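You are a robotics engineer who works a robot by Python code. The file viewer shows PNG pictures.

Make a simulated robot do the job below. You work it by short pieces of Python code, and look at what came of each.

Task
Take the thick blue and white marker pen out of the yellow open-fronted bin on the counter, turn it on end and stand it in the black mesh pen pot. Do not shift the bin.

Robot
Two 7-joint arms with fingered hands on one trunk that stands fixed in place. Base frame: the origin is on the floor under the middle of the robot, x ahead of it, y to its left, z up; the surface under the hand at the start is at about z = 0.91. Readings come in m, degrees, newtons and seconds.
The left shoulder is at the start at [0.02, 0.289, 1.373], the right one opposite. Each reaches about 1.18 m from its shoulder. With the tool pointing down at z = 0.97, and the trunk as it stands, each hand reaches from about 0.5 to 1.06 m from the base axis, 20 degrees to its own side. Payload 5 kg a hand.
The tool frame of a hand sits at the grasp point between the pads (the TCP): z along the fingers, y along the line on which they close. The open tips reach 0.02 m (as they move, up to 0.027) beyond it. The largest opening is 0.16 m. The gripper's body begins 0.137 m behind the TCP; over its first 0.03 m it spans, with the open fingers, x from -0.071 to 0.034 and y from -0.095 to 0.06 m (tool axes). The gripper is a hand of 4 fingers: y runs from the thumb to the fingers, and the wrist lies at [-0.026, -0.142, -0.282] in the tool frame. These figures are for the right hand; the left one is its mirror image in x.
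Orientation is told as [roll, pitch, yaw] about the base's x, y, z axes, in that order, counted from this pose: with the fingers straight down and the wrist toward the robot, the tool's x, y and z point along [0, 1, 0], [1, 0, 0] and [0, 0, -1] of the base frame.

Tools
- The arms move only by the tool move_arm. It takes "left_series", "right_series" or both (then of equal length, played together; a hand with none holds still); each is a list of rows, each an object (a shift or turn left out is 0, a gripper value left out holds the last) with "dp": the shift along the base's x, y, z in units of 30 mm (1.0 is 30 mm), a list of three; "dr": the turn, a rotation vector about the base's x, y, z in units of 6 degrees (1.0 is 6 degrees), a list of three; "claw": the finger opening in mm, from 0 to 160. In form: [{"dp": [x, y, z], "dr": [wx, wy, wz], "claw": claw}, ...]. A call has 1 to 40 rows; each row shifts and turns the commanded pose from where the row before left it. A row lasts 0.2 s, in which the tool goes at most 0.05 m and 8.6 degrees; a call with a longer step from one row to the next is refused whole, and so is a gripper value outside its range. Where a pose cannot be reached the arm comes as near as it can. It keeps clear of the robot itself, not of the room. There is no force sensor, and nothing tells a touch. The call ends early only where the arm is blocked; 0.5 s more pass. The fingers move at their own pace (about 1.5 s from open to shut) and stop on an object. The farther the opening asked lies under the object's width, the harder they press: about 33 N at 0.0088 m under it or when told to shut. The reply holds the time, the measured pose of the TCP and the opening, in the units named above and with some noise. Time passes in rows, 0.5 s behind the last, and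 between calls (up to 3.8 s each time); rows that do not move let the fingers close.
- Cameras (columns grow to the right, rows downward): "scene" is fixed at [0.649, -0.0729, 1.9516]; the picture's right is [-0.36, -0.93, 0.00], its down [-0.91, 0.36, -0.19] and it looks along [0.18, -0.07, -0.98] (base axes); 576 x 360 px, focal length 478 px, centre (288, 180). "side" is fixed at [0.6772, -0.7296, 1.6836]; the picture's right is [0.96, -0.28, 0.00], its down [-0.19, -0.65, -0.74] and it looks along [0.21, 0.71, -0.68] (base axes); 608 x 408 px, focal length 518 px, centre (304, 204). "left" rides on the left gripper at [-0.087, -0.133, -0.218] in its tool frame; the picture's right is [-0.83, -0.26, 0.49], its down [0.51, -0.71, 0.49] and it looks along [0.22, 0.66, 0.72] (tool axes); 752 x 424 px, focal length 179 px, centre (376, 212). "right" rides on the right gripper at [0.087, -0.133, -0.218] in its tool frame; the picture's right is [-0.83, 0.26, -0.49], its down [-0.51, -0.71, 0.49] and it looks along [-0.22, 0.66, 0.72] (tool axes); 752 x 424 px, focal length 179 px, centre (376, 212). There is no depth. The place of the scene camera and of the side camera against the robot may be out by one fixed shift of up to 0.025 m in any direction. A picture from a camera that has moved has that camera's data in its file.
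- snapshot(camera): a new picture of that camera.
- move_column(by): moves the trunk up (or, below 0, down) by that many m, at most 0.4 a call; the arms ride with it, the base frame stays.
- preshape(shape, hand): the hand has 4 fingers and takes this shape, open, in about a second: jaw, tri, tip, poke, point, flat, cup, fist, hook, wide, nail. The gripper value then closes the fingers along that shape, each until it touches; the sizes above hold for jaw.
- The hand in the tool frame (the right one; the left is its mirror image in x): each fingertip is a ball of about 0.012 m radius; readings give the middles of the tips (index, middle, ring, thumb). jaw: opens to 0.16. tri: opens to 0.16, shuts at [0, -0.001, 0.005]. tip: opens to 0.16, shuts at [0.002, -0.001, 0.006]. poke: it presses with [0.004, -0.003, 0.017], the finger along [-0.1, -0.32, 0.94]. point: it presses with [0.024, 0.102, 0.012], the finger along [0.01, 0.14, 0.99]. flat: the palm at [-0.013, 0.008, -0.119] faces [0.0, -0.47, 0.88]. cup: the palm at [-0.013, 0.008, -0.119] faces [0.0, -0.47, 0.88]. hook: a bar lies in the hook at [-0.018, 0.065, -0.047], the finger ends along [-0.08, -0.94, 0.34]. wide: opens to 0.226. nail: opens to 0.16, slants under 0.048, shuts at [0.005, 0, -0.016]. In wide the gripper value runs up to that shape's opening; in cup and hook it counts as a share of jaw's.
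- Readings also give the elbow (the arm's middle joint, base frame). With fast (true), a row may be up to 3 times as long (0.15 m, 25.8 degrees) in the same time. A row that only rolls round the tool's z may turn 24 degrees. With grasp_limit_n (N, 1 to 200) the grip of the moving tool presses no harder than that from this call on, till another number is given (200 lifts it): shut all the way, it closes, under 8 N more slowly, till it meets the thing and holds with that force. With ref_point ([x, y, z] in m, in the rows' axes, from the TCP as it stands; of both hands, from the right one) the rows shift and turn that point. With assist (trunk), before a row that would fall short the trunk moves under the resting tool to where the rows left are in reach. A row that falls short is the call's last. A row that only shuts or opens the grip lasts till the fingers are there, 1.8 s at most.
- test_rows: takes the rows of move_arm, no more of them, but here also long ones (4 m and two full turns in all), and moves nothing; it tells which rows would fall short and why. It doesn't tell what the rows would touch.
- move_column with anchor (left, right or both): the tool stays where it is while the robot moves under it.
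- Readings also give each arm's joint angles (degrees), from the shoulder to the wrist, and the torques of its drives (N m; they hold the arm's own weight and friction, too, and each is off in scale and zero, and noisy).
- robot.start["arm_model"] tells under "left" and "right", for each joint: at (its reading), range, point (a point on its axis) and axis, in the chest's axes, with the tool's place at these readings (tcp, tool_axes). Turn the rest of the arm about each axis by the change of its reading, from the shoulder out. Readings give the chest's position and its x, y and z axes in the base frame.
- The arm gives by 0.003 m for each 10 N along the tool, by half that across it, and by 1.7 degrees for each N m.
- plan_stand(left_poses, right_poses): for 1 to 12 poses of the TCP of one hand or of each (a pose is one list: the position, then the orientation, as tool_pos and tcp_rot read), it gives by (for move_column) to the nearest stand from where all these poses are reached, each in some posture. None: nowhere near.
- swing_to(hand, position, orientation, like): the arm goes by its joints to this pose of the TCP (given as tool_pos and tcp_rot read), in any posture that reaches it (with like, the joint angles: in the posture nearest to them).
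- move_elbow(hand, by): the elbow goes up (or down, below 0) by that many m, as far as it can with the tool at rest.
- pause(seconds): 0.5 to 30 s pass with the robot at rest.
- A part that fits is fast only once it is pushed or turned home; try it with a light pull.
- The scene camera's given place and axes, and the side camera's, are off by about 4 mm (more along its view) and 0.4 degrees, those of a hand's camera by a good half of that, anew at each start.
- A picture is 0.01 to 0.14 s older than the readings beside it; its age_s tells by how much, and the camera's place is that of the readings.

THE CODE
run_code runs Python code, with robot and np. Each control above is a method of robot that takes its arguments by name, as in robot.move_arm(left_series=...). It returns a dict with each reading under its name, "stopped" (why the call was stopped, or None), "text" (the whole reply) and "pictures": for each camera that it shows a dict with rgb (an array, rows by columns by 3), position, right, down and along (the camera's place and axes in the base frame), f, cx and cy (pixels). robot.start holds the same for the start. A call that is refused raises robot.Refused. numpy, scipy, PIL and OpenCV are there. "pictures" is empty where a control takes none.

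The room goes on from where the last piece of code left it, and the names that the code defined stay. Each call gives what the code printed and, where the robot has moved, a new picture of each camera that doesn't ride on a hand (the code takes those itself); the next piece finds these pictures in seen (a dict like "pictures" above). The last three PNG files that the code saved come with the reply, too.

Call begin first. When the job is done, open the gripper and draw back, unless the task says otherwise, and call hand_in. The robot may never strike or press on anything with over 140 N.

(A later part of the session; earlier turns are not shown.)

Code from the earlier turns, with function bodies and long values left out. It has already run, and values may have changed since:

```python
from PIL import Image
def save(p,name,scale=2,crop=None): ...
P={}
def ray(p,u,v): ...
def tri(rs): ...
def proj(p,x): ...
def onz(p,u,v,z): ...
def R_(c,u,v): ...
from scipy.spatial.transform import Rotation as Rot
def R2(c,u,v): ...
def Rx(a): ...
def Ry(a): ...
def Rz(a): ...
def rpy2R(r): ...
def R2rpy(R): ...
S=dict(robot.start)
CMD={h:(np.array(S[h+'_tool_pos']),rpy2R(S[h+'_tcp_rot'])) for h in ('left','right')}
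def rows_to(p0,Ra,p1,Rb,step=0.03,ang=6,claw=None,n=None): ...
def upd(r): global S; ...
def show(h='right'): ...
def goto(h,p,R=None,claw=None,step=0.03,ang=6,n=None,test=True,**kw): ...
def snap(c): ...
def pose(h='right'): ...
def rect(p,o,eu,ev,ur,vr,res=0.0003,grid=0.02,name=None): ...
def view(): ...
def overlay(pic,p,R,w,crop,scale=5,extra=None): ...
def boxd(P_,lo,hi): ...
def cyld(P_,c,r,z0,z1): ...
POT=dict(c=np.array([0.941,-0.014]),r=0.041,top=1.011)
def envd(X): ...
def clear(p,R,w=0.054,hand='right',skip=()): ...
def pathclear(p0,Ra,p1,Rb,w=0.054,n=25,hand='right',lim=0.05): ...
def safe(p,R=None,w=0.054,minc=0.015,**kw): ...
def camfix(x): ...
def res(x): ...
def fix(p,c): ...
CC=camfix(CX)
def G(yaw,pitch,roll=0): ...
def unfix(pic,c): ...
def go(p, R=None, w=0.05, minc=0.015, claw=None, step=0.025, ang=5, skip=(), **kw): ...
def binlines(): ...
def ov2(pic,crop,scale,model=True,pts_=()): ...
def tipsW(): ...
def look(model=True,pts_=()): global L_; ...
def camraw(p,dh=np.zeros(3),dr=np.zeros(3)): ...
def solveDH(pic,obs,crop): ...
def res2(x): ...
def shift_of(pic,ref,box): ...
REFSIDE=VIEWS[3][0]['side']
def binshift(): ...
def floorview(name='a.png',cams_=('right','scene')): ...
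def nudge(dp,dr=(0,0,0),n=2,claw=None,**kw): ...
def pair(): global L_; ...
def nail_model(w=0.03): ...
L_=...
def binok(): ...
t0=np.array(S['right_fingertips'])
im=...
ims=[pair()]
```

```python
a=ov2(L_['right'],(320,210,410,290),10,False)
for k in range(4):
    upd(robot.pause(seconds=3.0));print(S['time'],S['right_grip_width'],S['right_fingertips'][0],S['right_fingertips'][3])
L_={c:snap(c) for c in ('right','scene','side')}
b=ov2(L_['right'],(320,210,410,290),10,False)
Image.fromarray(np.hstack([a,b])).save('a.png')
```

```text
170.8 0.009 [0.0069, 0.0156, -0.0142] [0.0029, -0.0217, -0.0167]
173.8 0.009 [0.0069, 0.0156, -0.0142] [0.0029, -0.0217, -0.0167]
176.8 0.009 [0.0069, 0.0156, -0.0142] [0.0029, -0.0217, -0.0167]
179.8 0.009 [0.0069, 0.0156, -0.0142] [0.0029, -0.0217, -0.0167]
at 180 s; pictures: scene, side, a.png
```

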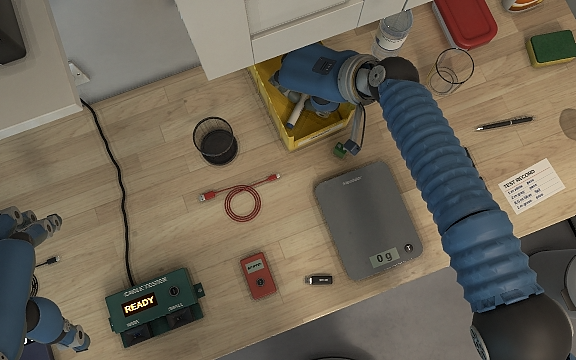

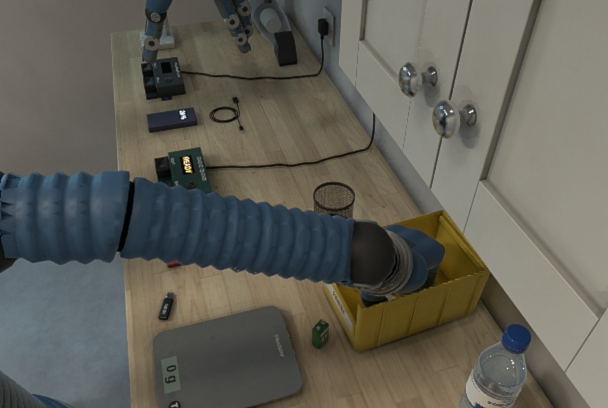

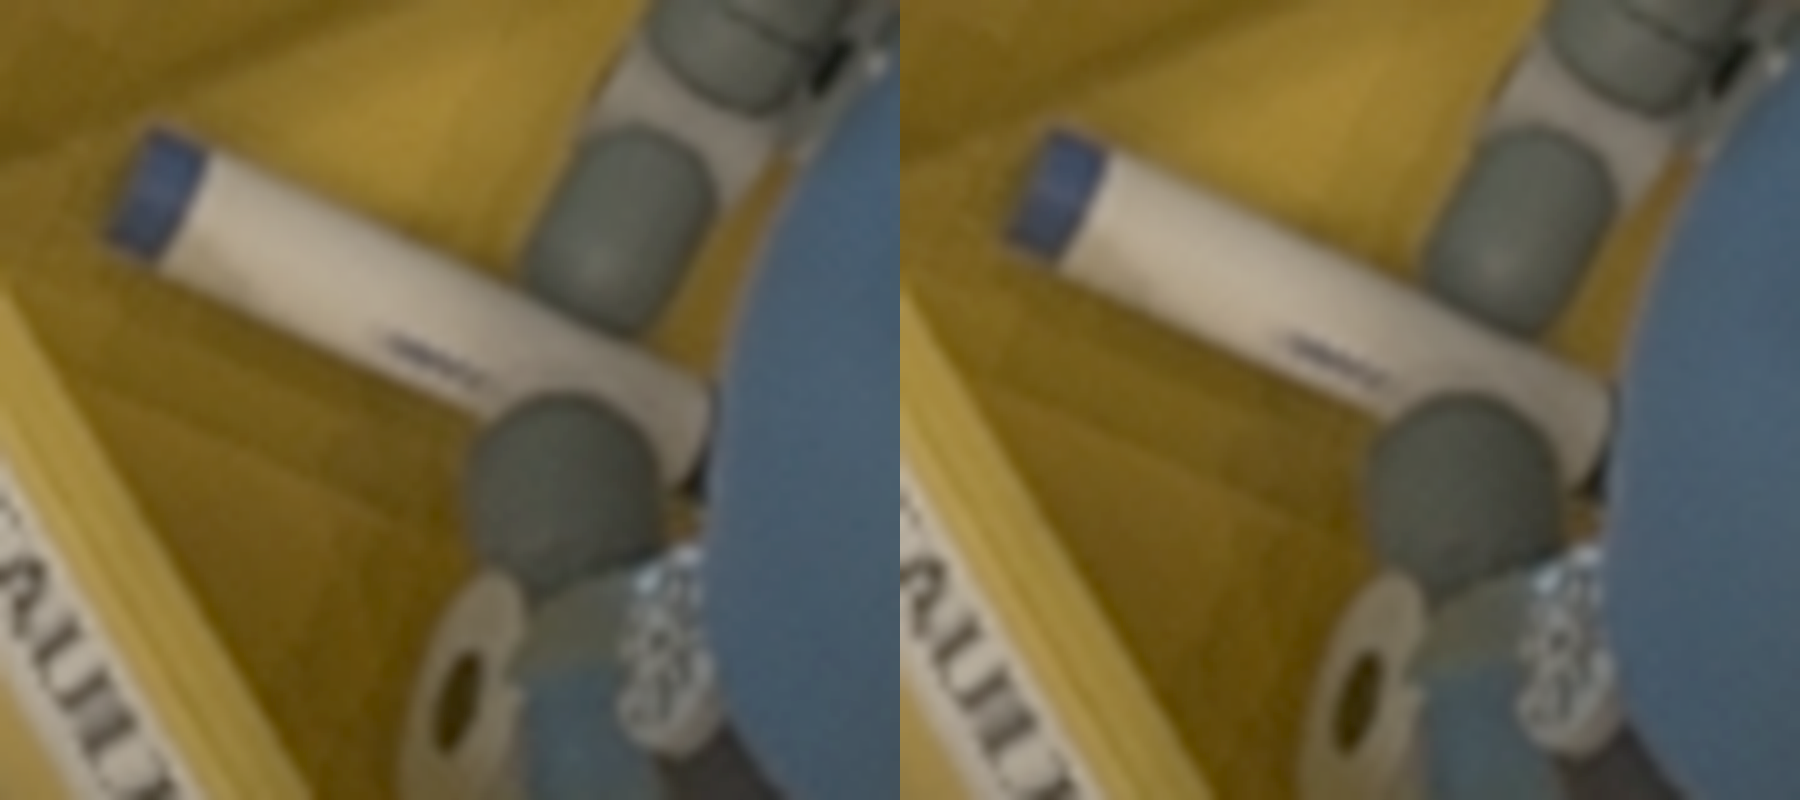

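```python
p,R=pose()
MD=R.T@np.array([np.cos(np.radians(133.5)),np.sin(np.radians(133.5)),0]);MC=np.array([0.005,-0.003,-0.010]);print('tail dir in tool',MD)
def held_model(w=0.015):
    C,Rr,N=nail_model(0.015)
    ts=np.linspace(-0.062,0.064,15)
    return np.vstack([C,MC+ts[:,None]*MD]),np.r_[Rr,[0.0095]*15],N+['marker']*15
hand_model=held_model
Image.fromarray(ov2(L_['right'],(290,130,470,340),5,True,[p+R@(MC+0.069*MD)])).save('a.png')
def upright(az,lean=0):
    # tail up, fingers pointing along azimuth az
    e1=MD/np.linalg.norm(MD);e3=np.array([0,0,1.])-e1*e1[2];e3/=np.linalg.norm(e3);T=np.array([e1,np.cross(e3,e1),e3]).T
    w1=np.array([0,0,1.]);w3=np.array([1.,0,0]);Wm=np.array([w1,np.cross(w3,w1),w3]).T
    return Rz(az)@Ry(lean)@Wm@T.T
for az in (0,15,25,35,45):
    Ru=upright(az);c=np.array([*POT['c'],1.03])-0.02*np.array([np.cos(np.radians(az)),np.sin(np.radians(az)),0]);pu=c-Ru@MC
    hand_model=nail_model
    cl=clear(pu,Ru,0.015);C,Rr,N=nail_model(0.015);X=pu+C@Ru.T
    print(az,R2rpy(Ru).round(1),{k:v for k,v in cl.items() if v[0]<0.06},'wrist',X[N.index('wr')].round(3),'cam',X[N.index('cam')].round(3))
    print('   ',robot.plan_stand(right_poses=[list(pu)+list(R2rpy(Ru))])['text'],robot.test_rows(right_series=rows_to(*CMD['right'],pu,Ru,n=1))['text'].split('\n')[0])
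hand_model=held_model
```

```text
tail dir in tool [ 0.99200308 -0.1199722  -0.03919907]
0 [ 87.7   6.9 -90.3] {'wallL': (0.0535, 'ip'), 'flL': (0.0535, 'ip'), 'pot': (0.0025, 'md'), 'counter': (0.0398, 'rb')} wrist [0.65  0.124 1.027] cam [0.718 0.101 1.135]
    by: -0.2 every row is in reach
15 [ 87.7   6.9 -75.3] {'wallL': (0.0382, 'ip'), 'lip': (0.0544, 'ip'), 'flL': (0.0402, 'ip-ib'), 'pot': (0.0025, 'md'), 'counter': (0.0398, 'rb')} wrist [0.623 0.043 1.027] cam [0.695 0.039 1.135]
    by: -0.2 every row is in reach
25 [ 87.7   6.9 -65.3] {'wallL': (0.029, 'ip-ib'), 'lip': (0.0403, 'mb-mp'), 'flL': (0.029, 'ip-ib'), 'pot': (0.0025, 'md'), 'counter': (0.0398, 'rb')} wrist [ 0.618 -0.013  1.027] cam [ 0.689 -0.005  1.135]
    by: 0.0 every row is in reach
35 [ 87.7   6.9 -55.3] {'wallL': (0.012, 'mb'), 'lip': (0.018, 'mb'), 'flL': (0.012, 'mb'), 'pot': (0.0025, 'md'), 'counter': (0.0398, 'rb')} wrist [ 0.622 -0.07   1.027] cam [ 0.691 -0.049  1.135]
    by: 0.0 every row is in reach
45 [ 87.7   6.9 -45.3] {'wallL': (-0.0097, 'mb'), 'lip': (-0.0009, 'rb'), 'flL': (-0.0097, 'mb'), 'pot': (0.0025, 'md'), 'counter': (0.0398, 'rb')} wrist [ 0.636 -0.125  1.027] cam [ 0.7   -0.092  1.135]
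    by: 0.0 every row is in reach
at 180 s; pictures: scene, side, a.png
```

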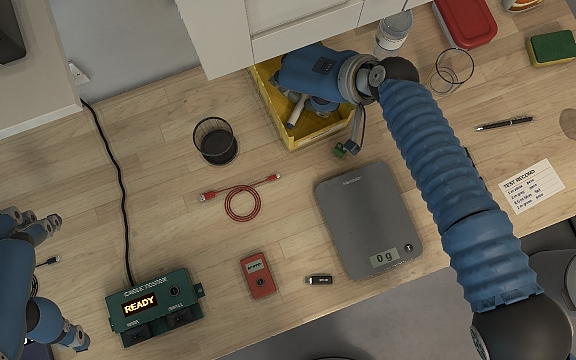

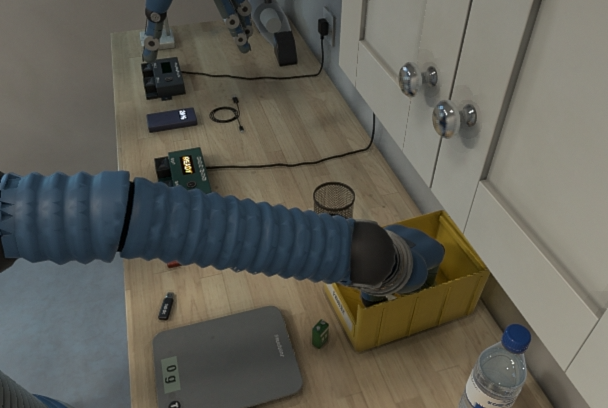

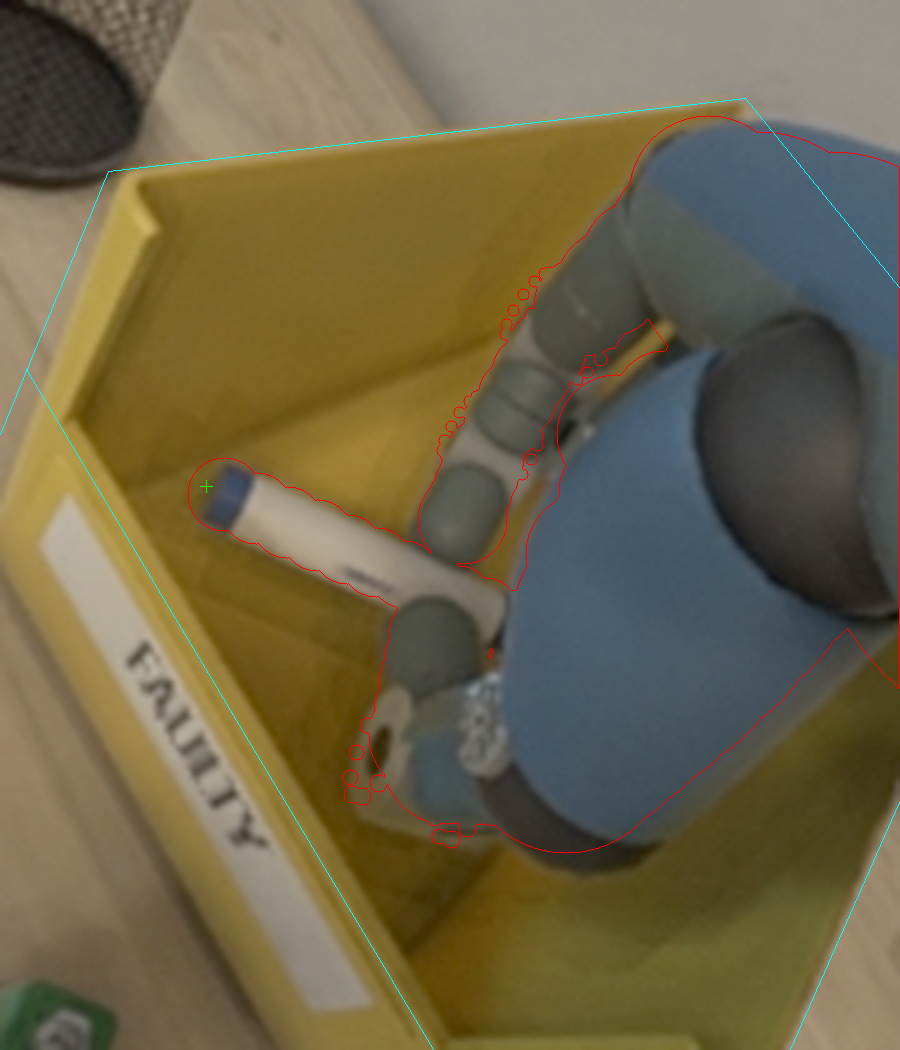

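```python
pm,_=pose()
r=go([0.979,-0.2262,0.96],G(36.5,4,0),w=0.015,minc=0.002,step=0.006,ang=1,skip=('counter',))
im1=pair()
r=r and go([0.974,-0.2262,1.0],G(39,8,0),w=0.015,minc=0.005,step=0.007,ang=1)
im2=pair()
r=r and go([0.955,-0.227,1.065],G(41,15,0),w=0.015,minc=0.006,step=0.008,ang=1)
im3=pair()
Image.fromarray(np.vstack([im1,im2,im3])).save('a.png');show()
```

```text
clear {'wallL': (0.0097, 'ip', 0.0), 'wallR': (0.0087, 'rt', 0.0), 'lip': (0.0225, 'tk', 0.0), 'flR': (0.0224, 'tk', 0.92)}
  at [ 0.9785 -0.2259  0.9585] err mm [-0.5  0.3 -1.5] rot err [0.08 0.2  0.14] w 0.009 q [108.4, 0.7, -7.0, 40.4, 45.1, -41.3, -66.2] elb [0.4543, -0.2995, 1.3622]
bin px shift scene front (0.0, 0.0, 0.95) side (0.33, 1.0, 0.73) (0.0, 0.0, 0.99)
clear {'wallL': (0.0085, 'ip', 0.42), 'wallR': (0.0099, 'rd', 0.0), 'lip': (0.0242, 'td', 0.08), 'flR': (0.0218, 'tk', 0.12)}
  at [ 0.975  -0.2273  1.0007] err mm [ 1.  -1.1  0.7] rot err [ 0.13  0.24 -0.15] w 0.009 q [114.6, 1.5, -5.3, 48.2, 48.6, -38.5, -74.6] elb [0.439, -0.306, 1.409]
bin px shift scene front (0.0, 0.0, 0.95) side (0.33, 1.0, 0.77) (0.0, 0.0, 0.99)
clear {'wallL': (0.0137, 'marker', 0.0), 'wallR': (0.0117, 'marker', 0.0), 'flL': (0.0206, 'marker', 0.67), 'flR': (0.0275, 'td-tk', 0.21)}
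  at [ 0.9538 -0.226   1.0643] err mm [-1.2  1.  -0.7] rot err [0.22 0.15 0.27] w 0.009 q [125.5, 5.7, 2.2, 63.3, 50.3, -29.4, -87.7] elb [0.4026, -0.3324, 1.4819]
bin px shift scene front (0.0, 0.0, 0.94) side (0.33, 1.0, 0.87) (0.0, 0.0, 0.99)
t 185.4 right pos [ 0.9538 -0.226   1.0643] rot [-9.7, -11.3, 42.2] w 0.009 stopped None
  tips [[0.0069, 0.0156, -0.0142], [-0.0155, -0.0055, -0.0893], [-0.0454, -0.009, -0.0997], [0.0029, -0.0217, -0.0167]] 
  q [125.5, 5.7, 2.2, 63.3, 50.3, -29.4, -87.7] tau [41.46, 0.75, 3.42, -22.09, 2.85, 1.15, 0.1] elbow [0.4026, -0.3324, 1.4819] chest [0.0097, -0.0004, 1.2521]
at 185 s; pictures: scene, side, a.png
```

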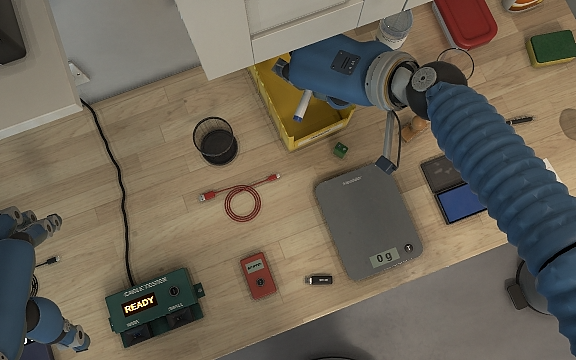

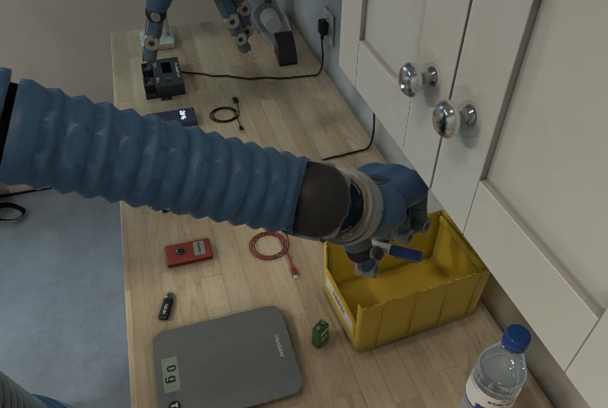

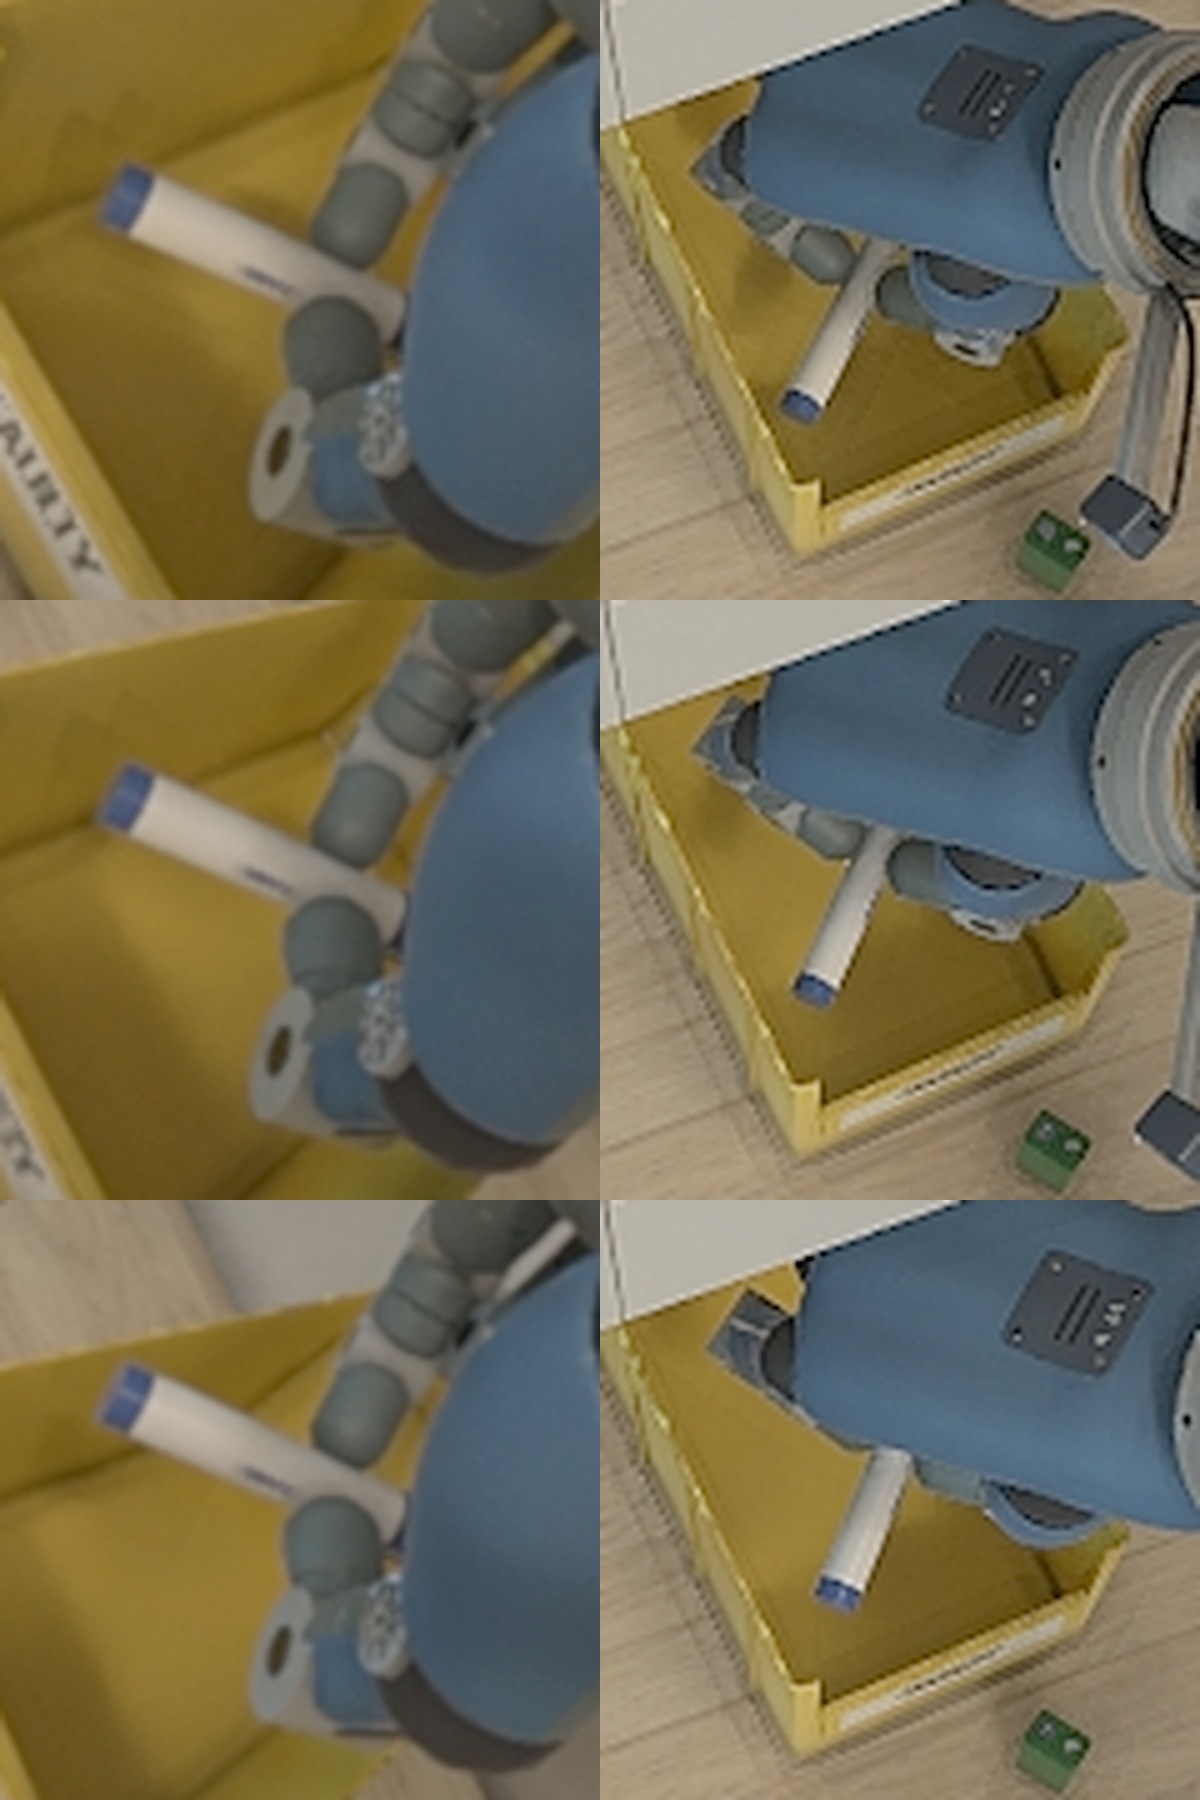

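```python
r=go([0.92,-0.22,1.10],G(38,19,0),w=0.015,minc=0.012,step=0.012,ang=2)
r=r and go([0.83,-0.12,1.11],G(15,20,10),w=0.015,minc=0.015,step=0.016,ang=3)
upd(robot.move_column(by=0.09,anchor='both'));show();show('left')
Ru=upright(22);pu=np.array([0.83,-0.06,1.11])
print(pathclear(*pose(),pu,Ru,0.015,lim=0.08))
print(robot.test_rows(right_series=rows_to(*CMD['right'],pu,Ru,ang=4))['text'])
print('shelf',tri([ray(CC['scene'],82,108),ray(CC['left'],375,17.5)]))
L_={c:snap(c) for c in ('right','scene','side','left')};save(L_['right'],'a.png',2);save(L_['left'],'b.png',2)
```

```text
clear {'wallL': (0.0268, 'marker', 0.0), 'flL': (0.0258, 'marker', 0.0)}
  at [ 0.921  -0.2224  1.0991] err mm [ 1.  -2.4 -0.9] rot err [ 0.28 -0.08 -0.02] w 0.009 q [133.9, 10.4, 8.4, 77.6, 54.5, -17.6, -96.6] elb [0.36, -0.3639, 1.5336]
clear {}
  at [ 0.8286 -0.1192  1.1099] err mm [-1.4  0.8 -0.1] rot err [ 0.47 -0.2  -0.18] w 0.009 q [129.5, 31.8, 44.3, 103.1, 47.1, 27.5, -87.3] elb [0.3385, -0.5045, 1.4843]
t 192.2 right pos [ 0.8282 -0.119   1.1089] rot [4.7, -22.1, 15.6] w 0.009 stopped None
  tips [[0.0069, 0.0156, -0.0142], [-0.0155, -0.0055, -0.0893], [-0.0454, -0.009, -0.0997], [0.0029, -0.0217, -0.0167]] 
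  q [117.9, 34.4, 49.0, 103.7, 32.7, 31.9, -81.0] tau [34.88, 0.41, 16.34, -10.11, -3.81, 0.11, 0.17] elbow [0.3707, -0.5199, 1.5034] chest [0.0106, -0.0014, 1.3396]
t 192.2 left pos [0.7491 0.2587 1.2083] rot [0.1, 0.1, 0.1] w 0.1594 stopped None
  tips [[-0.0108, 0.0914, 0.0049], [0.019, 0.0924, 0.0052], [0.0479, 0.093, 0.0003], [-0.0001, -0.0931, 0.0032]] 
  q [153.7, -0.3, 0.1, 102.2, -0.2, -14.2, 0.4] tau [33.45, 2.29, 1.82, -24.44, -0.39, 4.45, -0.08] elbow [0.2529, 0.2859, 1.7275] chest [0.0106, -0.0014, 1.3396]
{'wallL': (0.0594, 'marker', 0.42), 'flL': (0.0594, 'marker', 0.42)}
every row is in reach
right fingertips at the last pose, as now bent (base frame): [[0.819, -0.08, 1.119], [0.74, -0.086, 1.102], [0.727, -0.084, 1.074], [0.803, -0.046, 1.12]]
shelf (array([0.90892929, 0.10139112, 1.38923236]), [0.0007, 0.0007])
at 192 s; pictures: scene, side, a.png, b.png
```

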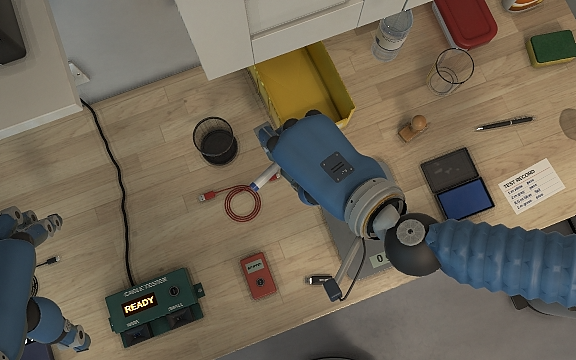

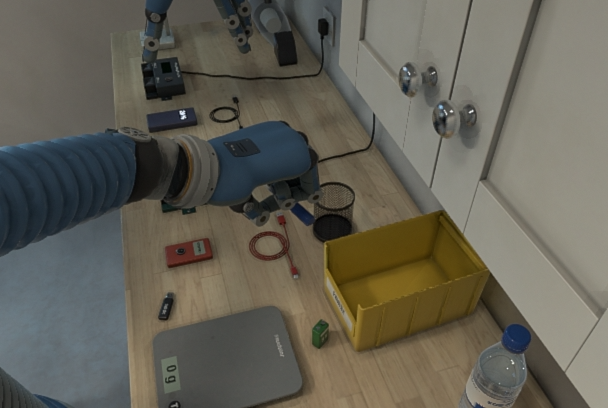

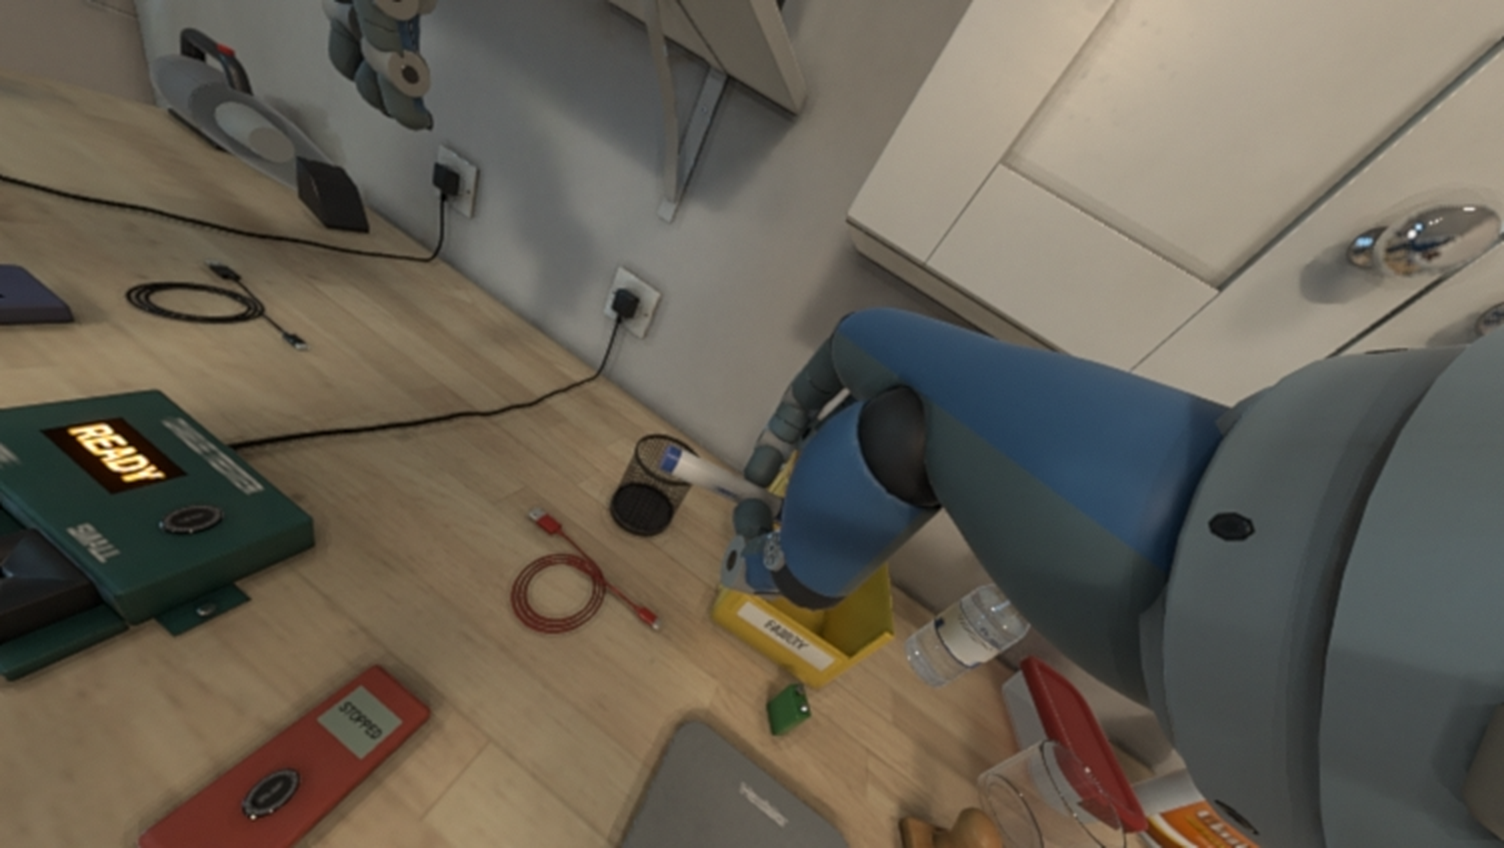

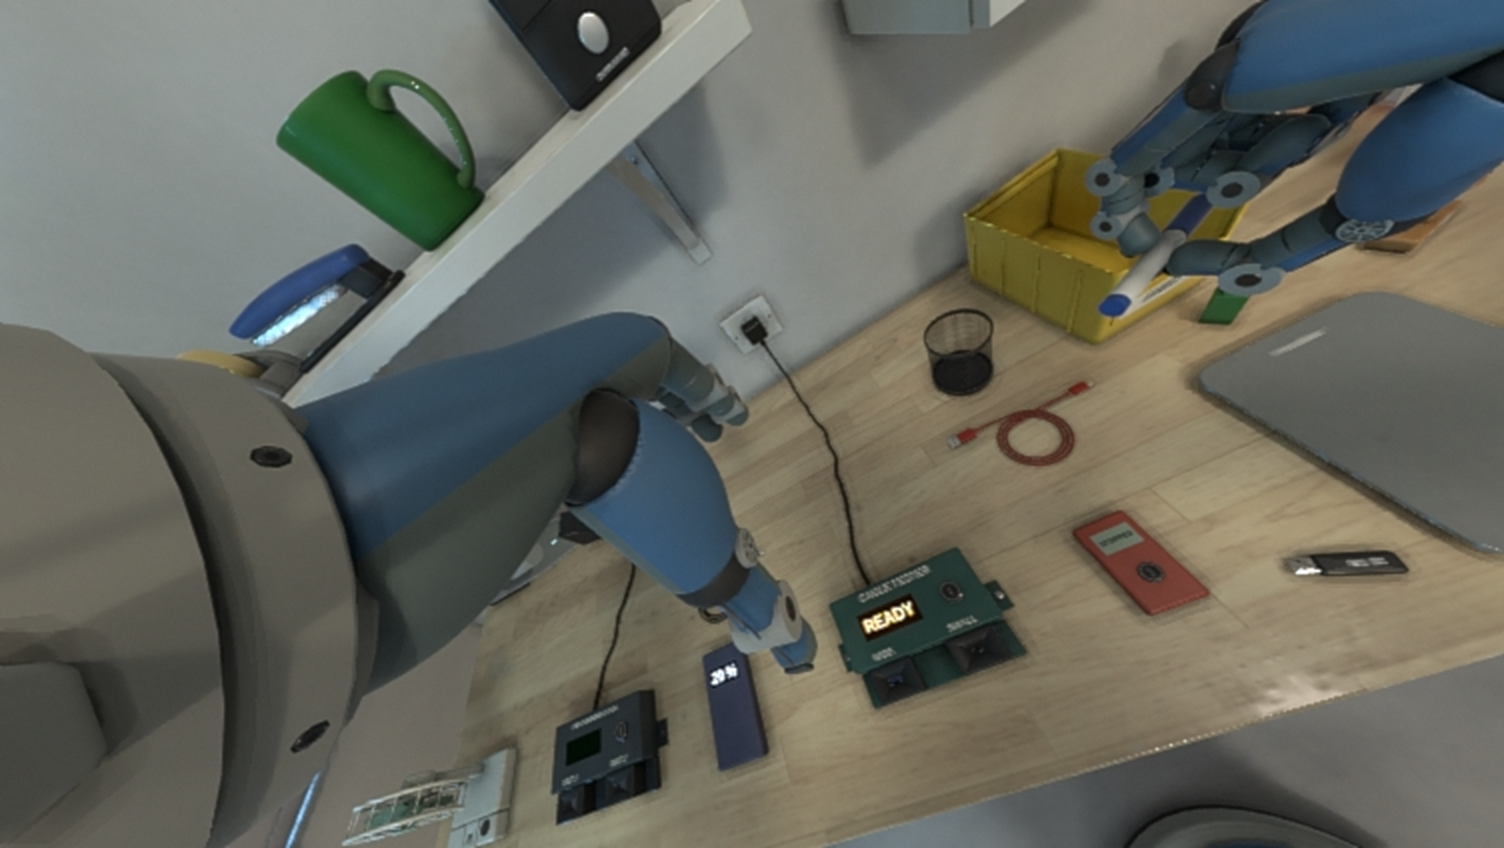

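```python
_envd=envd
def envd(X):
    D=_envd(X);D['shelf']=np.minimum(boxd(X,[0.90,0.095,1.36],[1.2,0.9,1.6]),boxd(X,[0.93,0.16,1.17],[1.2,0.26,1.39]))
    D['tester']=boxd(X,[0.59,0.08,0.9],[0.73,0.32,0.97]);return D
p0,Ra=pose();rv=Rot.from_matrix(Ru@CMD['right'][1].T).as_rotvec();print(np.degrees(np.linalg.norm(rv)))
Rh=Rot.from_rotvec(rv/2).as_matrix()@CMD['right'][1]
r=go([0.825,-0.09,1.11],Rh,w=0.015,step=0.01,ang=3);show()
r=r and go([0.83,-0.06,1.115],Ru,w=0.015,step=0.01,ang=3);show()
L_={c:snap(c) for c in ('right','scene','side','left')};save(L_['right'],'a.png',2);save(L_['left'],'b.png',2)
```

```text
107.0476924223743
clear {}
  at [ 0.8259 -0.0898  1.1136] err mm [0.9 0.2 3.6] rot err [ 0.13 -0.32 -0.17] w 0.0089 q [85.0, 41.1, 75.8, 112.6, -5.3, 64.3, -30.0] elb [0.3808, -0.5587, 1.3073]
t 196.4 right pos [ 0.8259 -0.0898  1.1136] rot [53.7, -23.5, -33.8] w 0.0089 stopped None
  tips [[0.0069, 0.0156, -0.0142], [-0.0155, -0.0055, -0.0893], [-0.0454, -0.009, -0.0997], [0.0029, -0.0217, -0.0167]] 
  q [85.0, 41.1, 75.8, 112.6, -5.3, 64.3, -30.0] tau [32.94, 1.8, 16.46, 0.26, -7.41, 1.33, 0.03] elbow [0.3808, -0.5587, 1.3073] chest [0.01, -0.0007, 1.3451]
clear {}
  at [ 0.8275 -0.0584  1.1152] err mm [-2.5  1.6  0.2] rot err [-0.21  0.28 -0.09] w 0.0085 q [65.3, 22.9, 90.2, 102.9, -18.2, 95.4, 8.7] elb [0.4098, -0.4303, 1.1638]
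t 200.9 right pos [ 0.8275 -0.0584  1.1152] rot [87.4, 6.8, -68.4] w 0.0085 stopped None
  tips [[0.006, 0.0157, -0.0144], [-0.0155, -0.0055, -0.0893], [-0.0454, -0.009, -0.0997], [0.0029, -0.0217, -0.0167]] 
  q [65.3, 22.9, 90.2, 102.9, -18.2, 95.4, 8.7] tau [32.82, -1.24, 14.6, 5.84, -8.36, 0.43, -0.19] elbow [0.4098, -0.4303, 1.1638] chest [0.0108, -0.0004, 1.342]
at 201 s; pictures: scene, side, a.png, b.png
```

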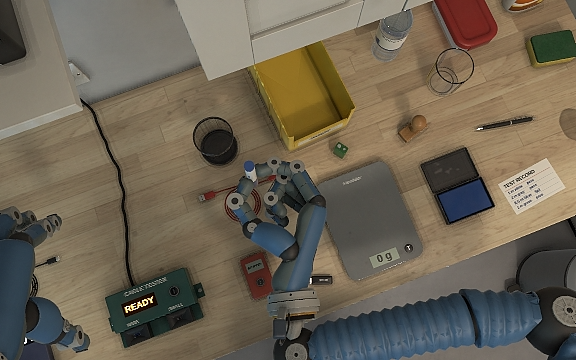

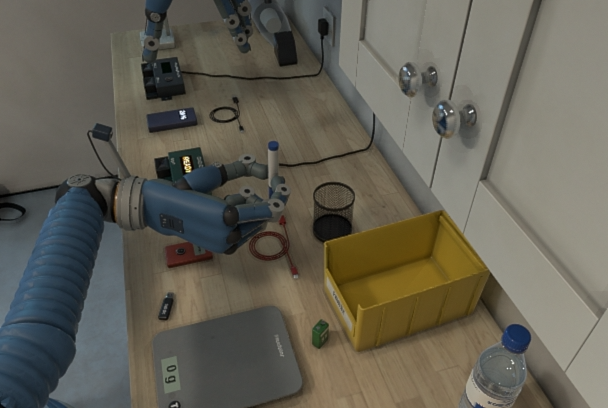

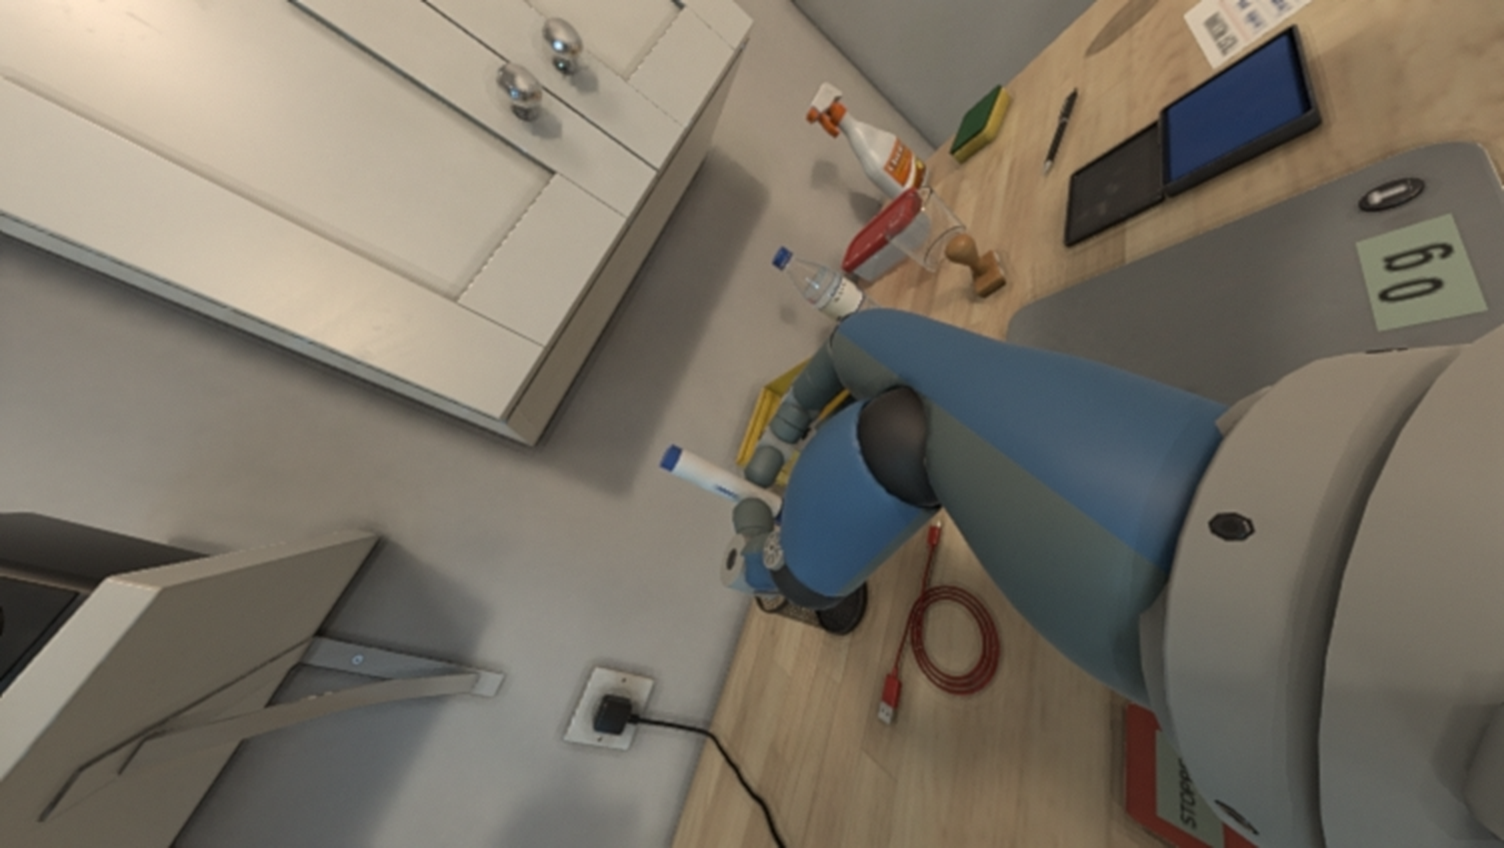

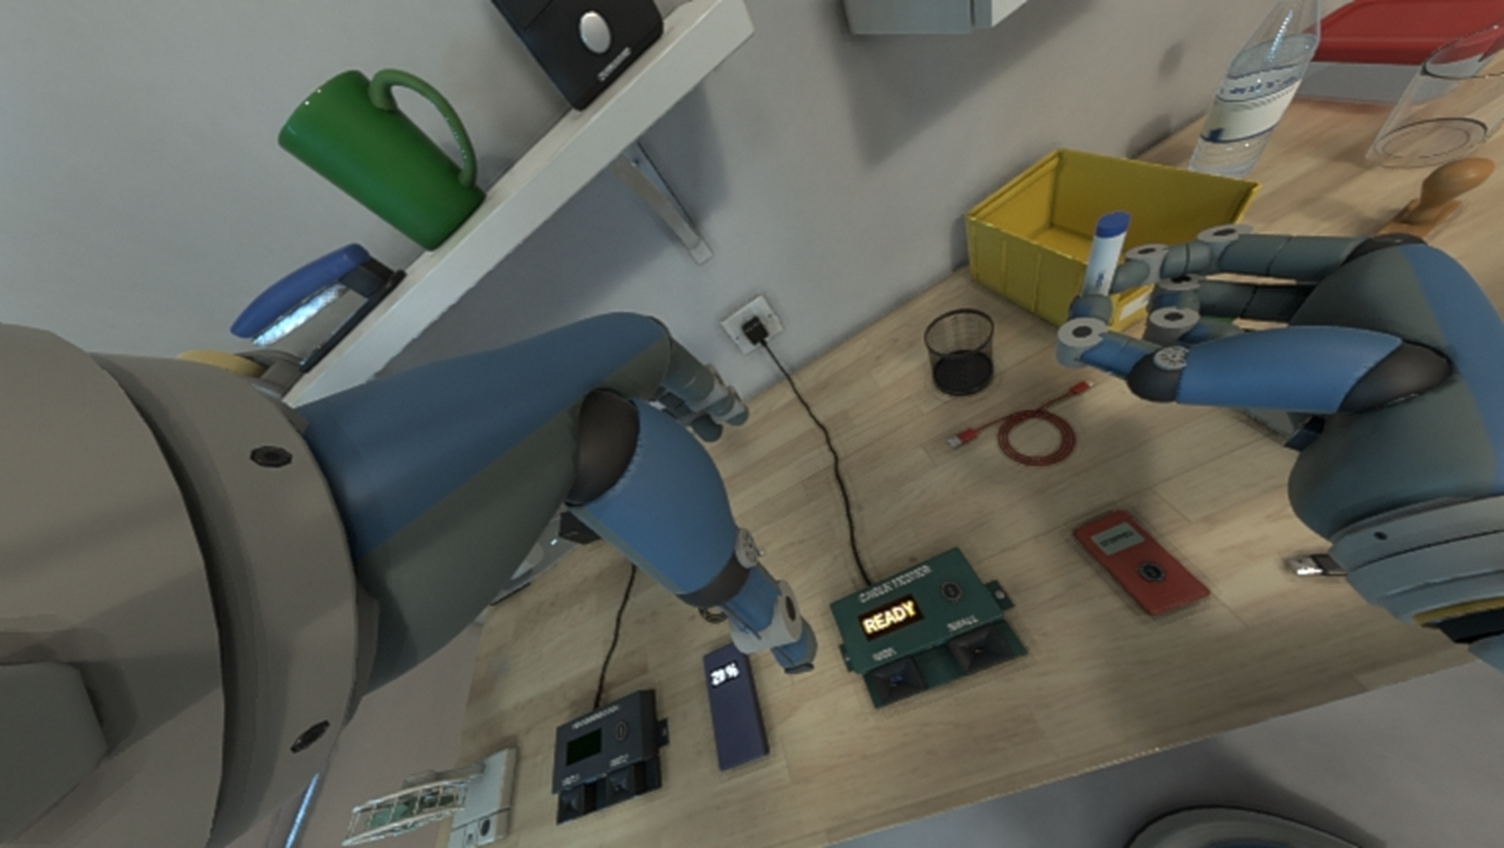

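```python
def marker_pts():
    p,R=pose();return [p+R@(MC+t*MD) for t in(0.067,0,-0.071)]
def potview(pts_=None):
    global L_
    L_={c:snap(c) for c in ('right','scene','side','left')}
    if pts_ is None: pts_=marker_pts()
    pp=list(pts_)+[np.array([*POT['c'],1.0053])]
    def ctr(c,X,h):
        u,v=proj(L_[c],X).astype(int);H,W=np.asarray(L_[c]['rgb']).shape[:2];u=int(np.clip(u,h,W-h));v=int(np.clip(v,h,H-h));return (u-h,v-h,u+h,v+h)
    X=np.array([*POT['c'],1.03])
    ims=[ov2(L_[c],ctr(c,X,h),s,False,pp) for c,h,s in(('scene',60,6),('side',90,4),('left',72,5),('right',72,5))]
    Image.fromarray(np.vstack([np.hstack(ims[:2]),np.hstack(ims[2:])])).save('a.png')
    print('pot px shift scene',shift_of(L_['scene'],P['scene'],(190,112,240,168)),'side',shift_of(L_['side'],REFSIDE,(310,212,356,242)))
pu=np.array([*POT['c'],1.115])+[-0.004,0,0]-Ru@MC
r=go(pu,Ru,w=0.015,step=0.012)
print(np.round(marker_pts(),4));potview()
```

```text
clear {}
  at [ 0.9499 -0.0173  1.1085] err mm [ 1.5 -0.7 -0.8] rot err [-0.1   0.   -0.02] w 0.0085 q [68.1, 12.3, 92.0, 78.1, -16.0, 81.2, 10.5] elb [0.4312, -0.3525, 1.1777]
[[ 0.9399 -0.0186  1.1812]
 [ 0.9399 -0.0187  1.1142]
 [ 0.9399 -0.0189  1.0432]]
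pot px shift scene (-0.17, 0.33, 0.38) side (0.0, 0.0, 0.96)
at 204 s; pictures: scene, side, a.png
```

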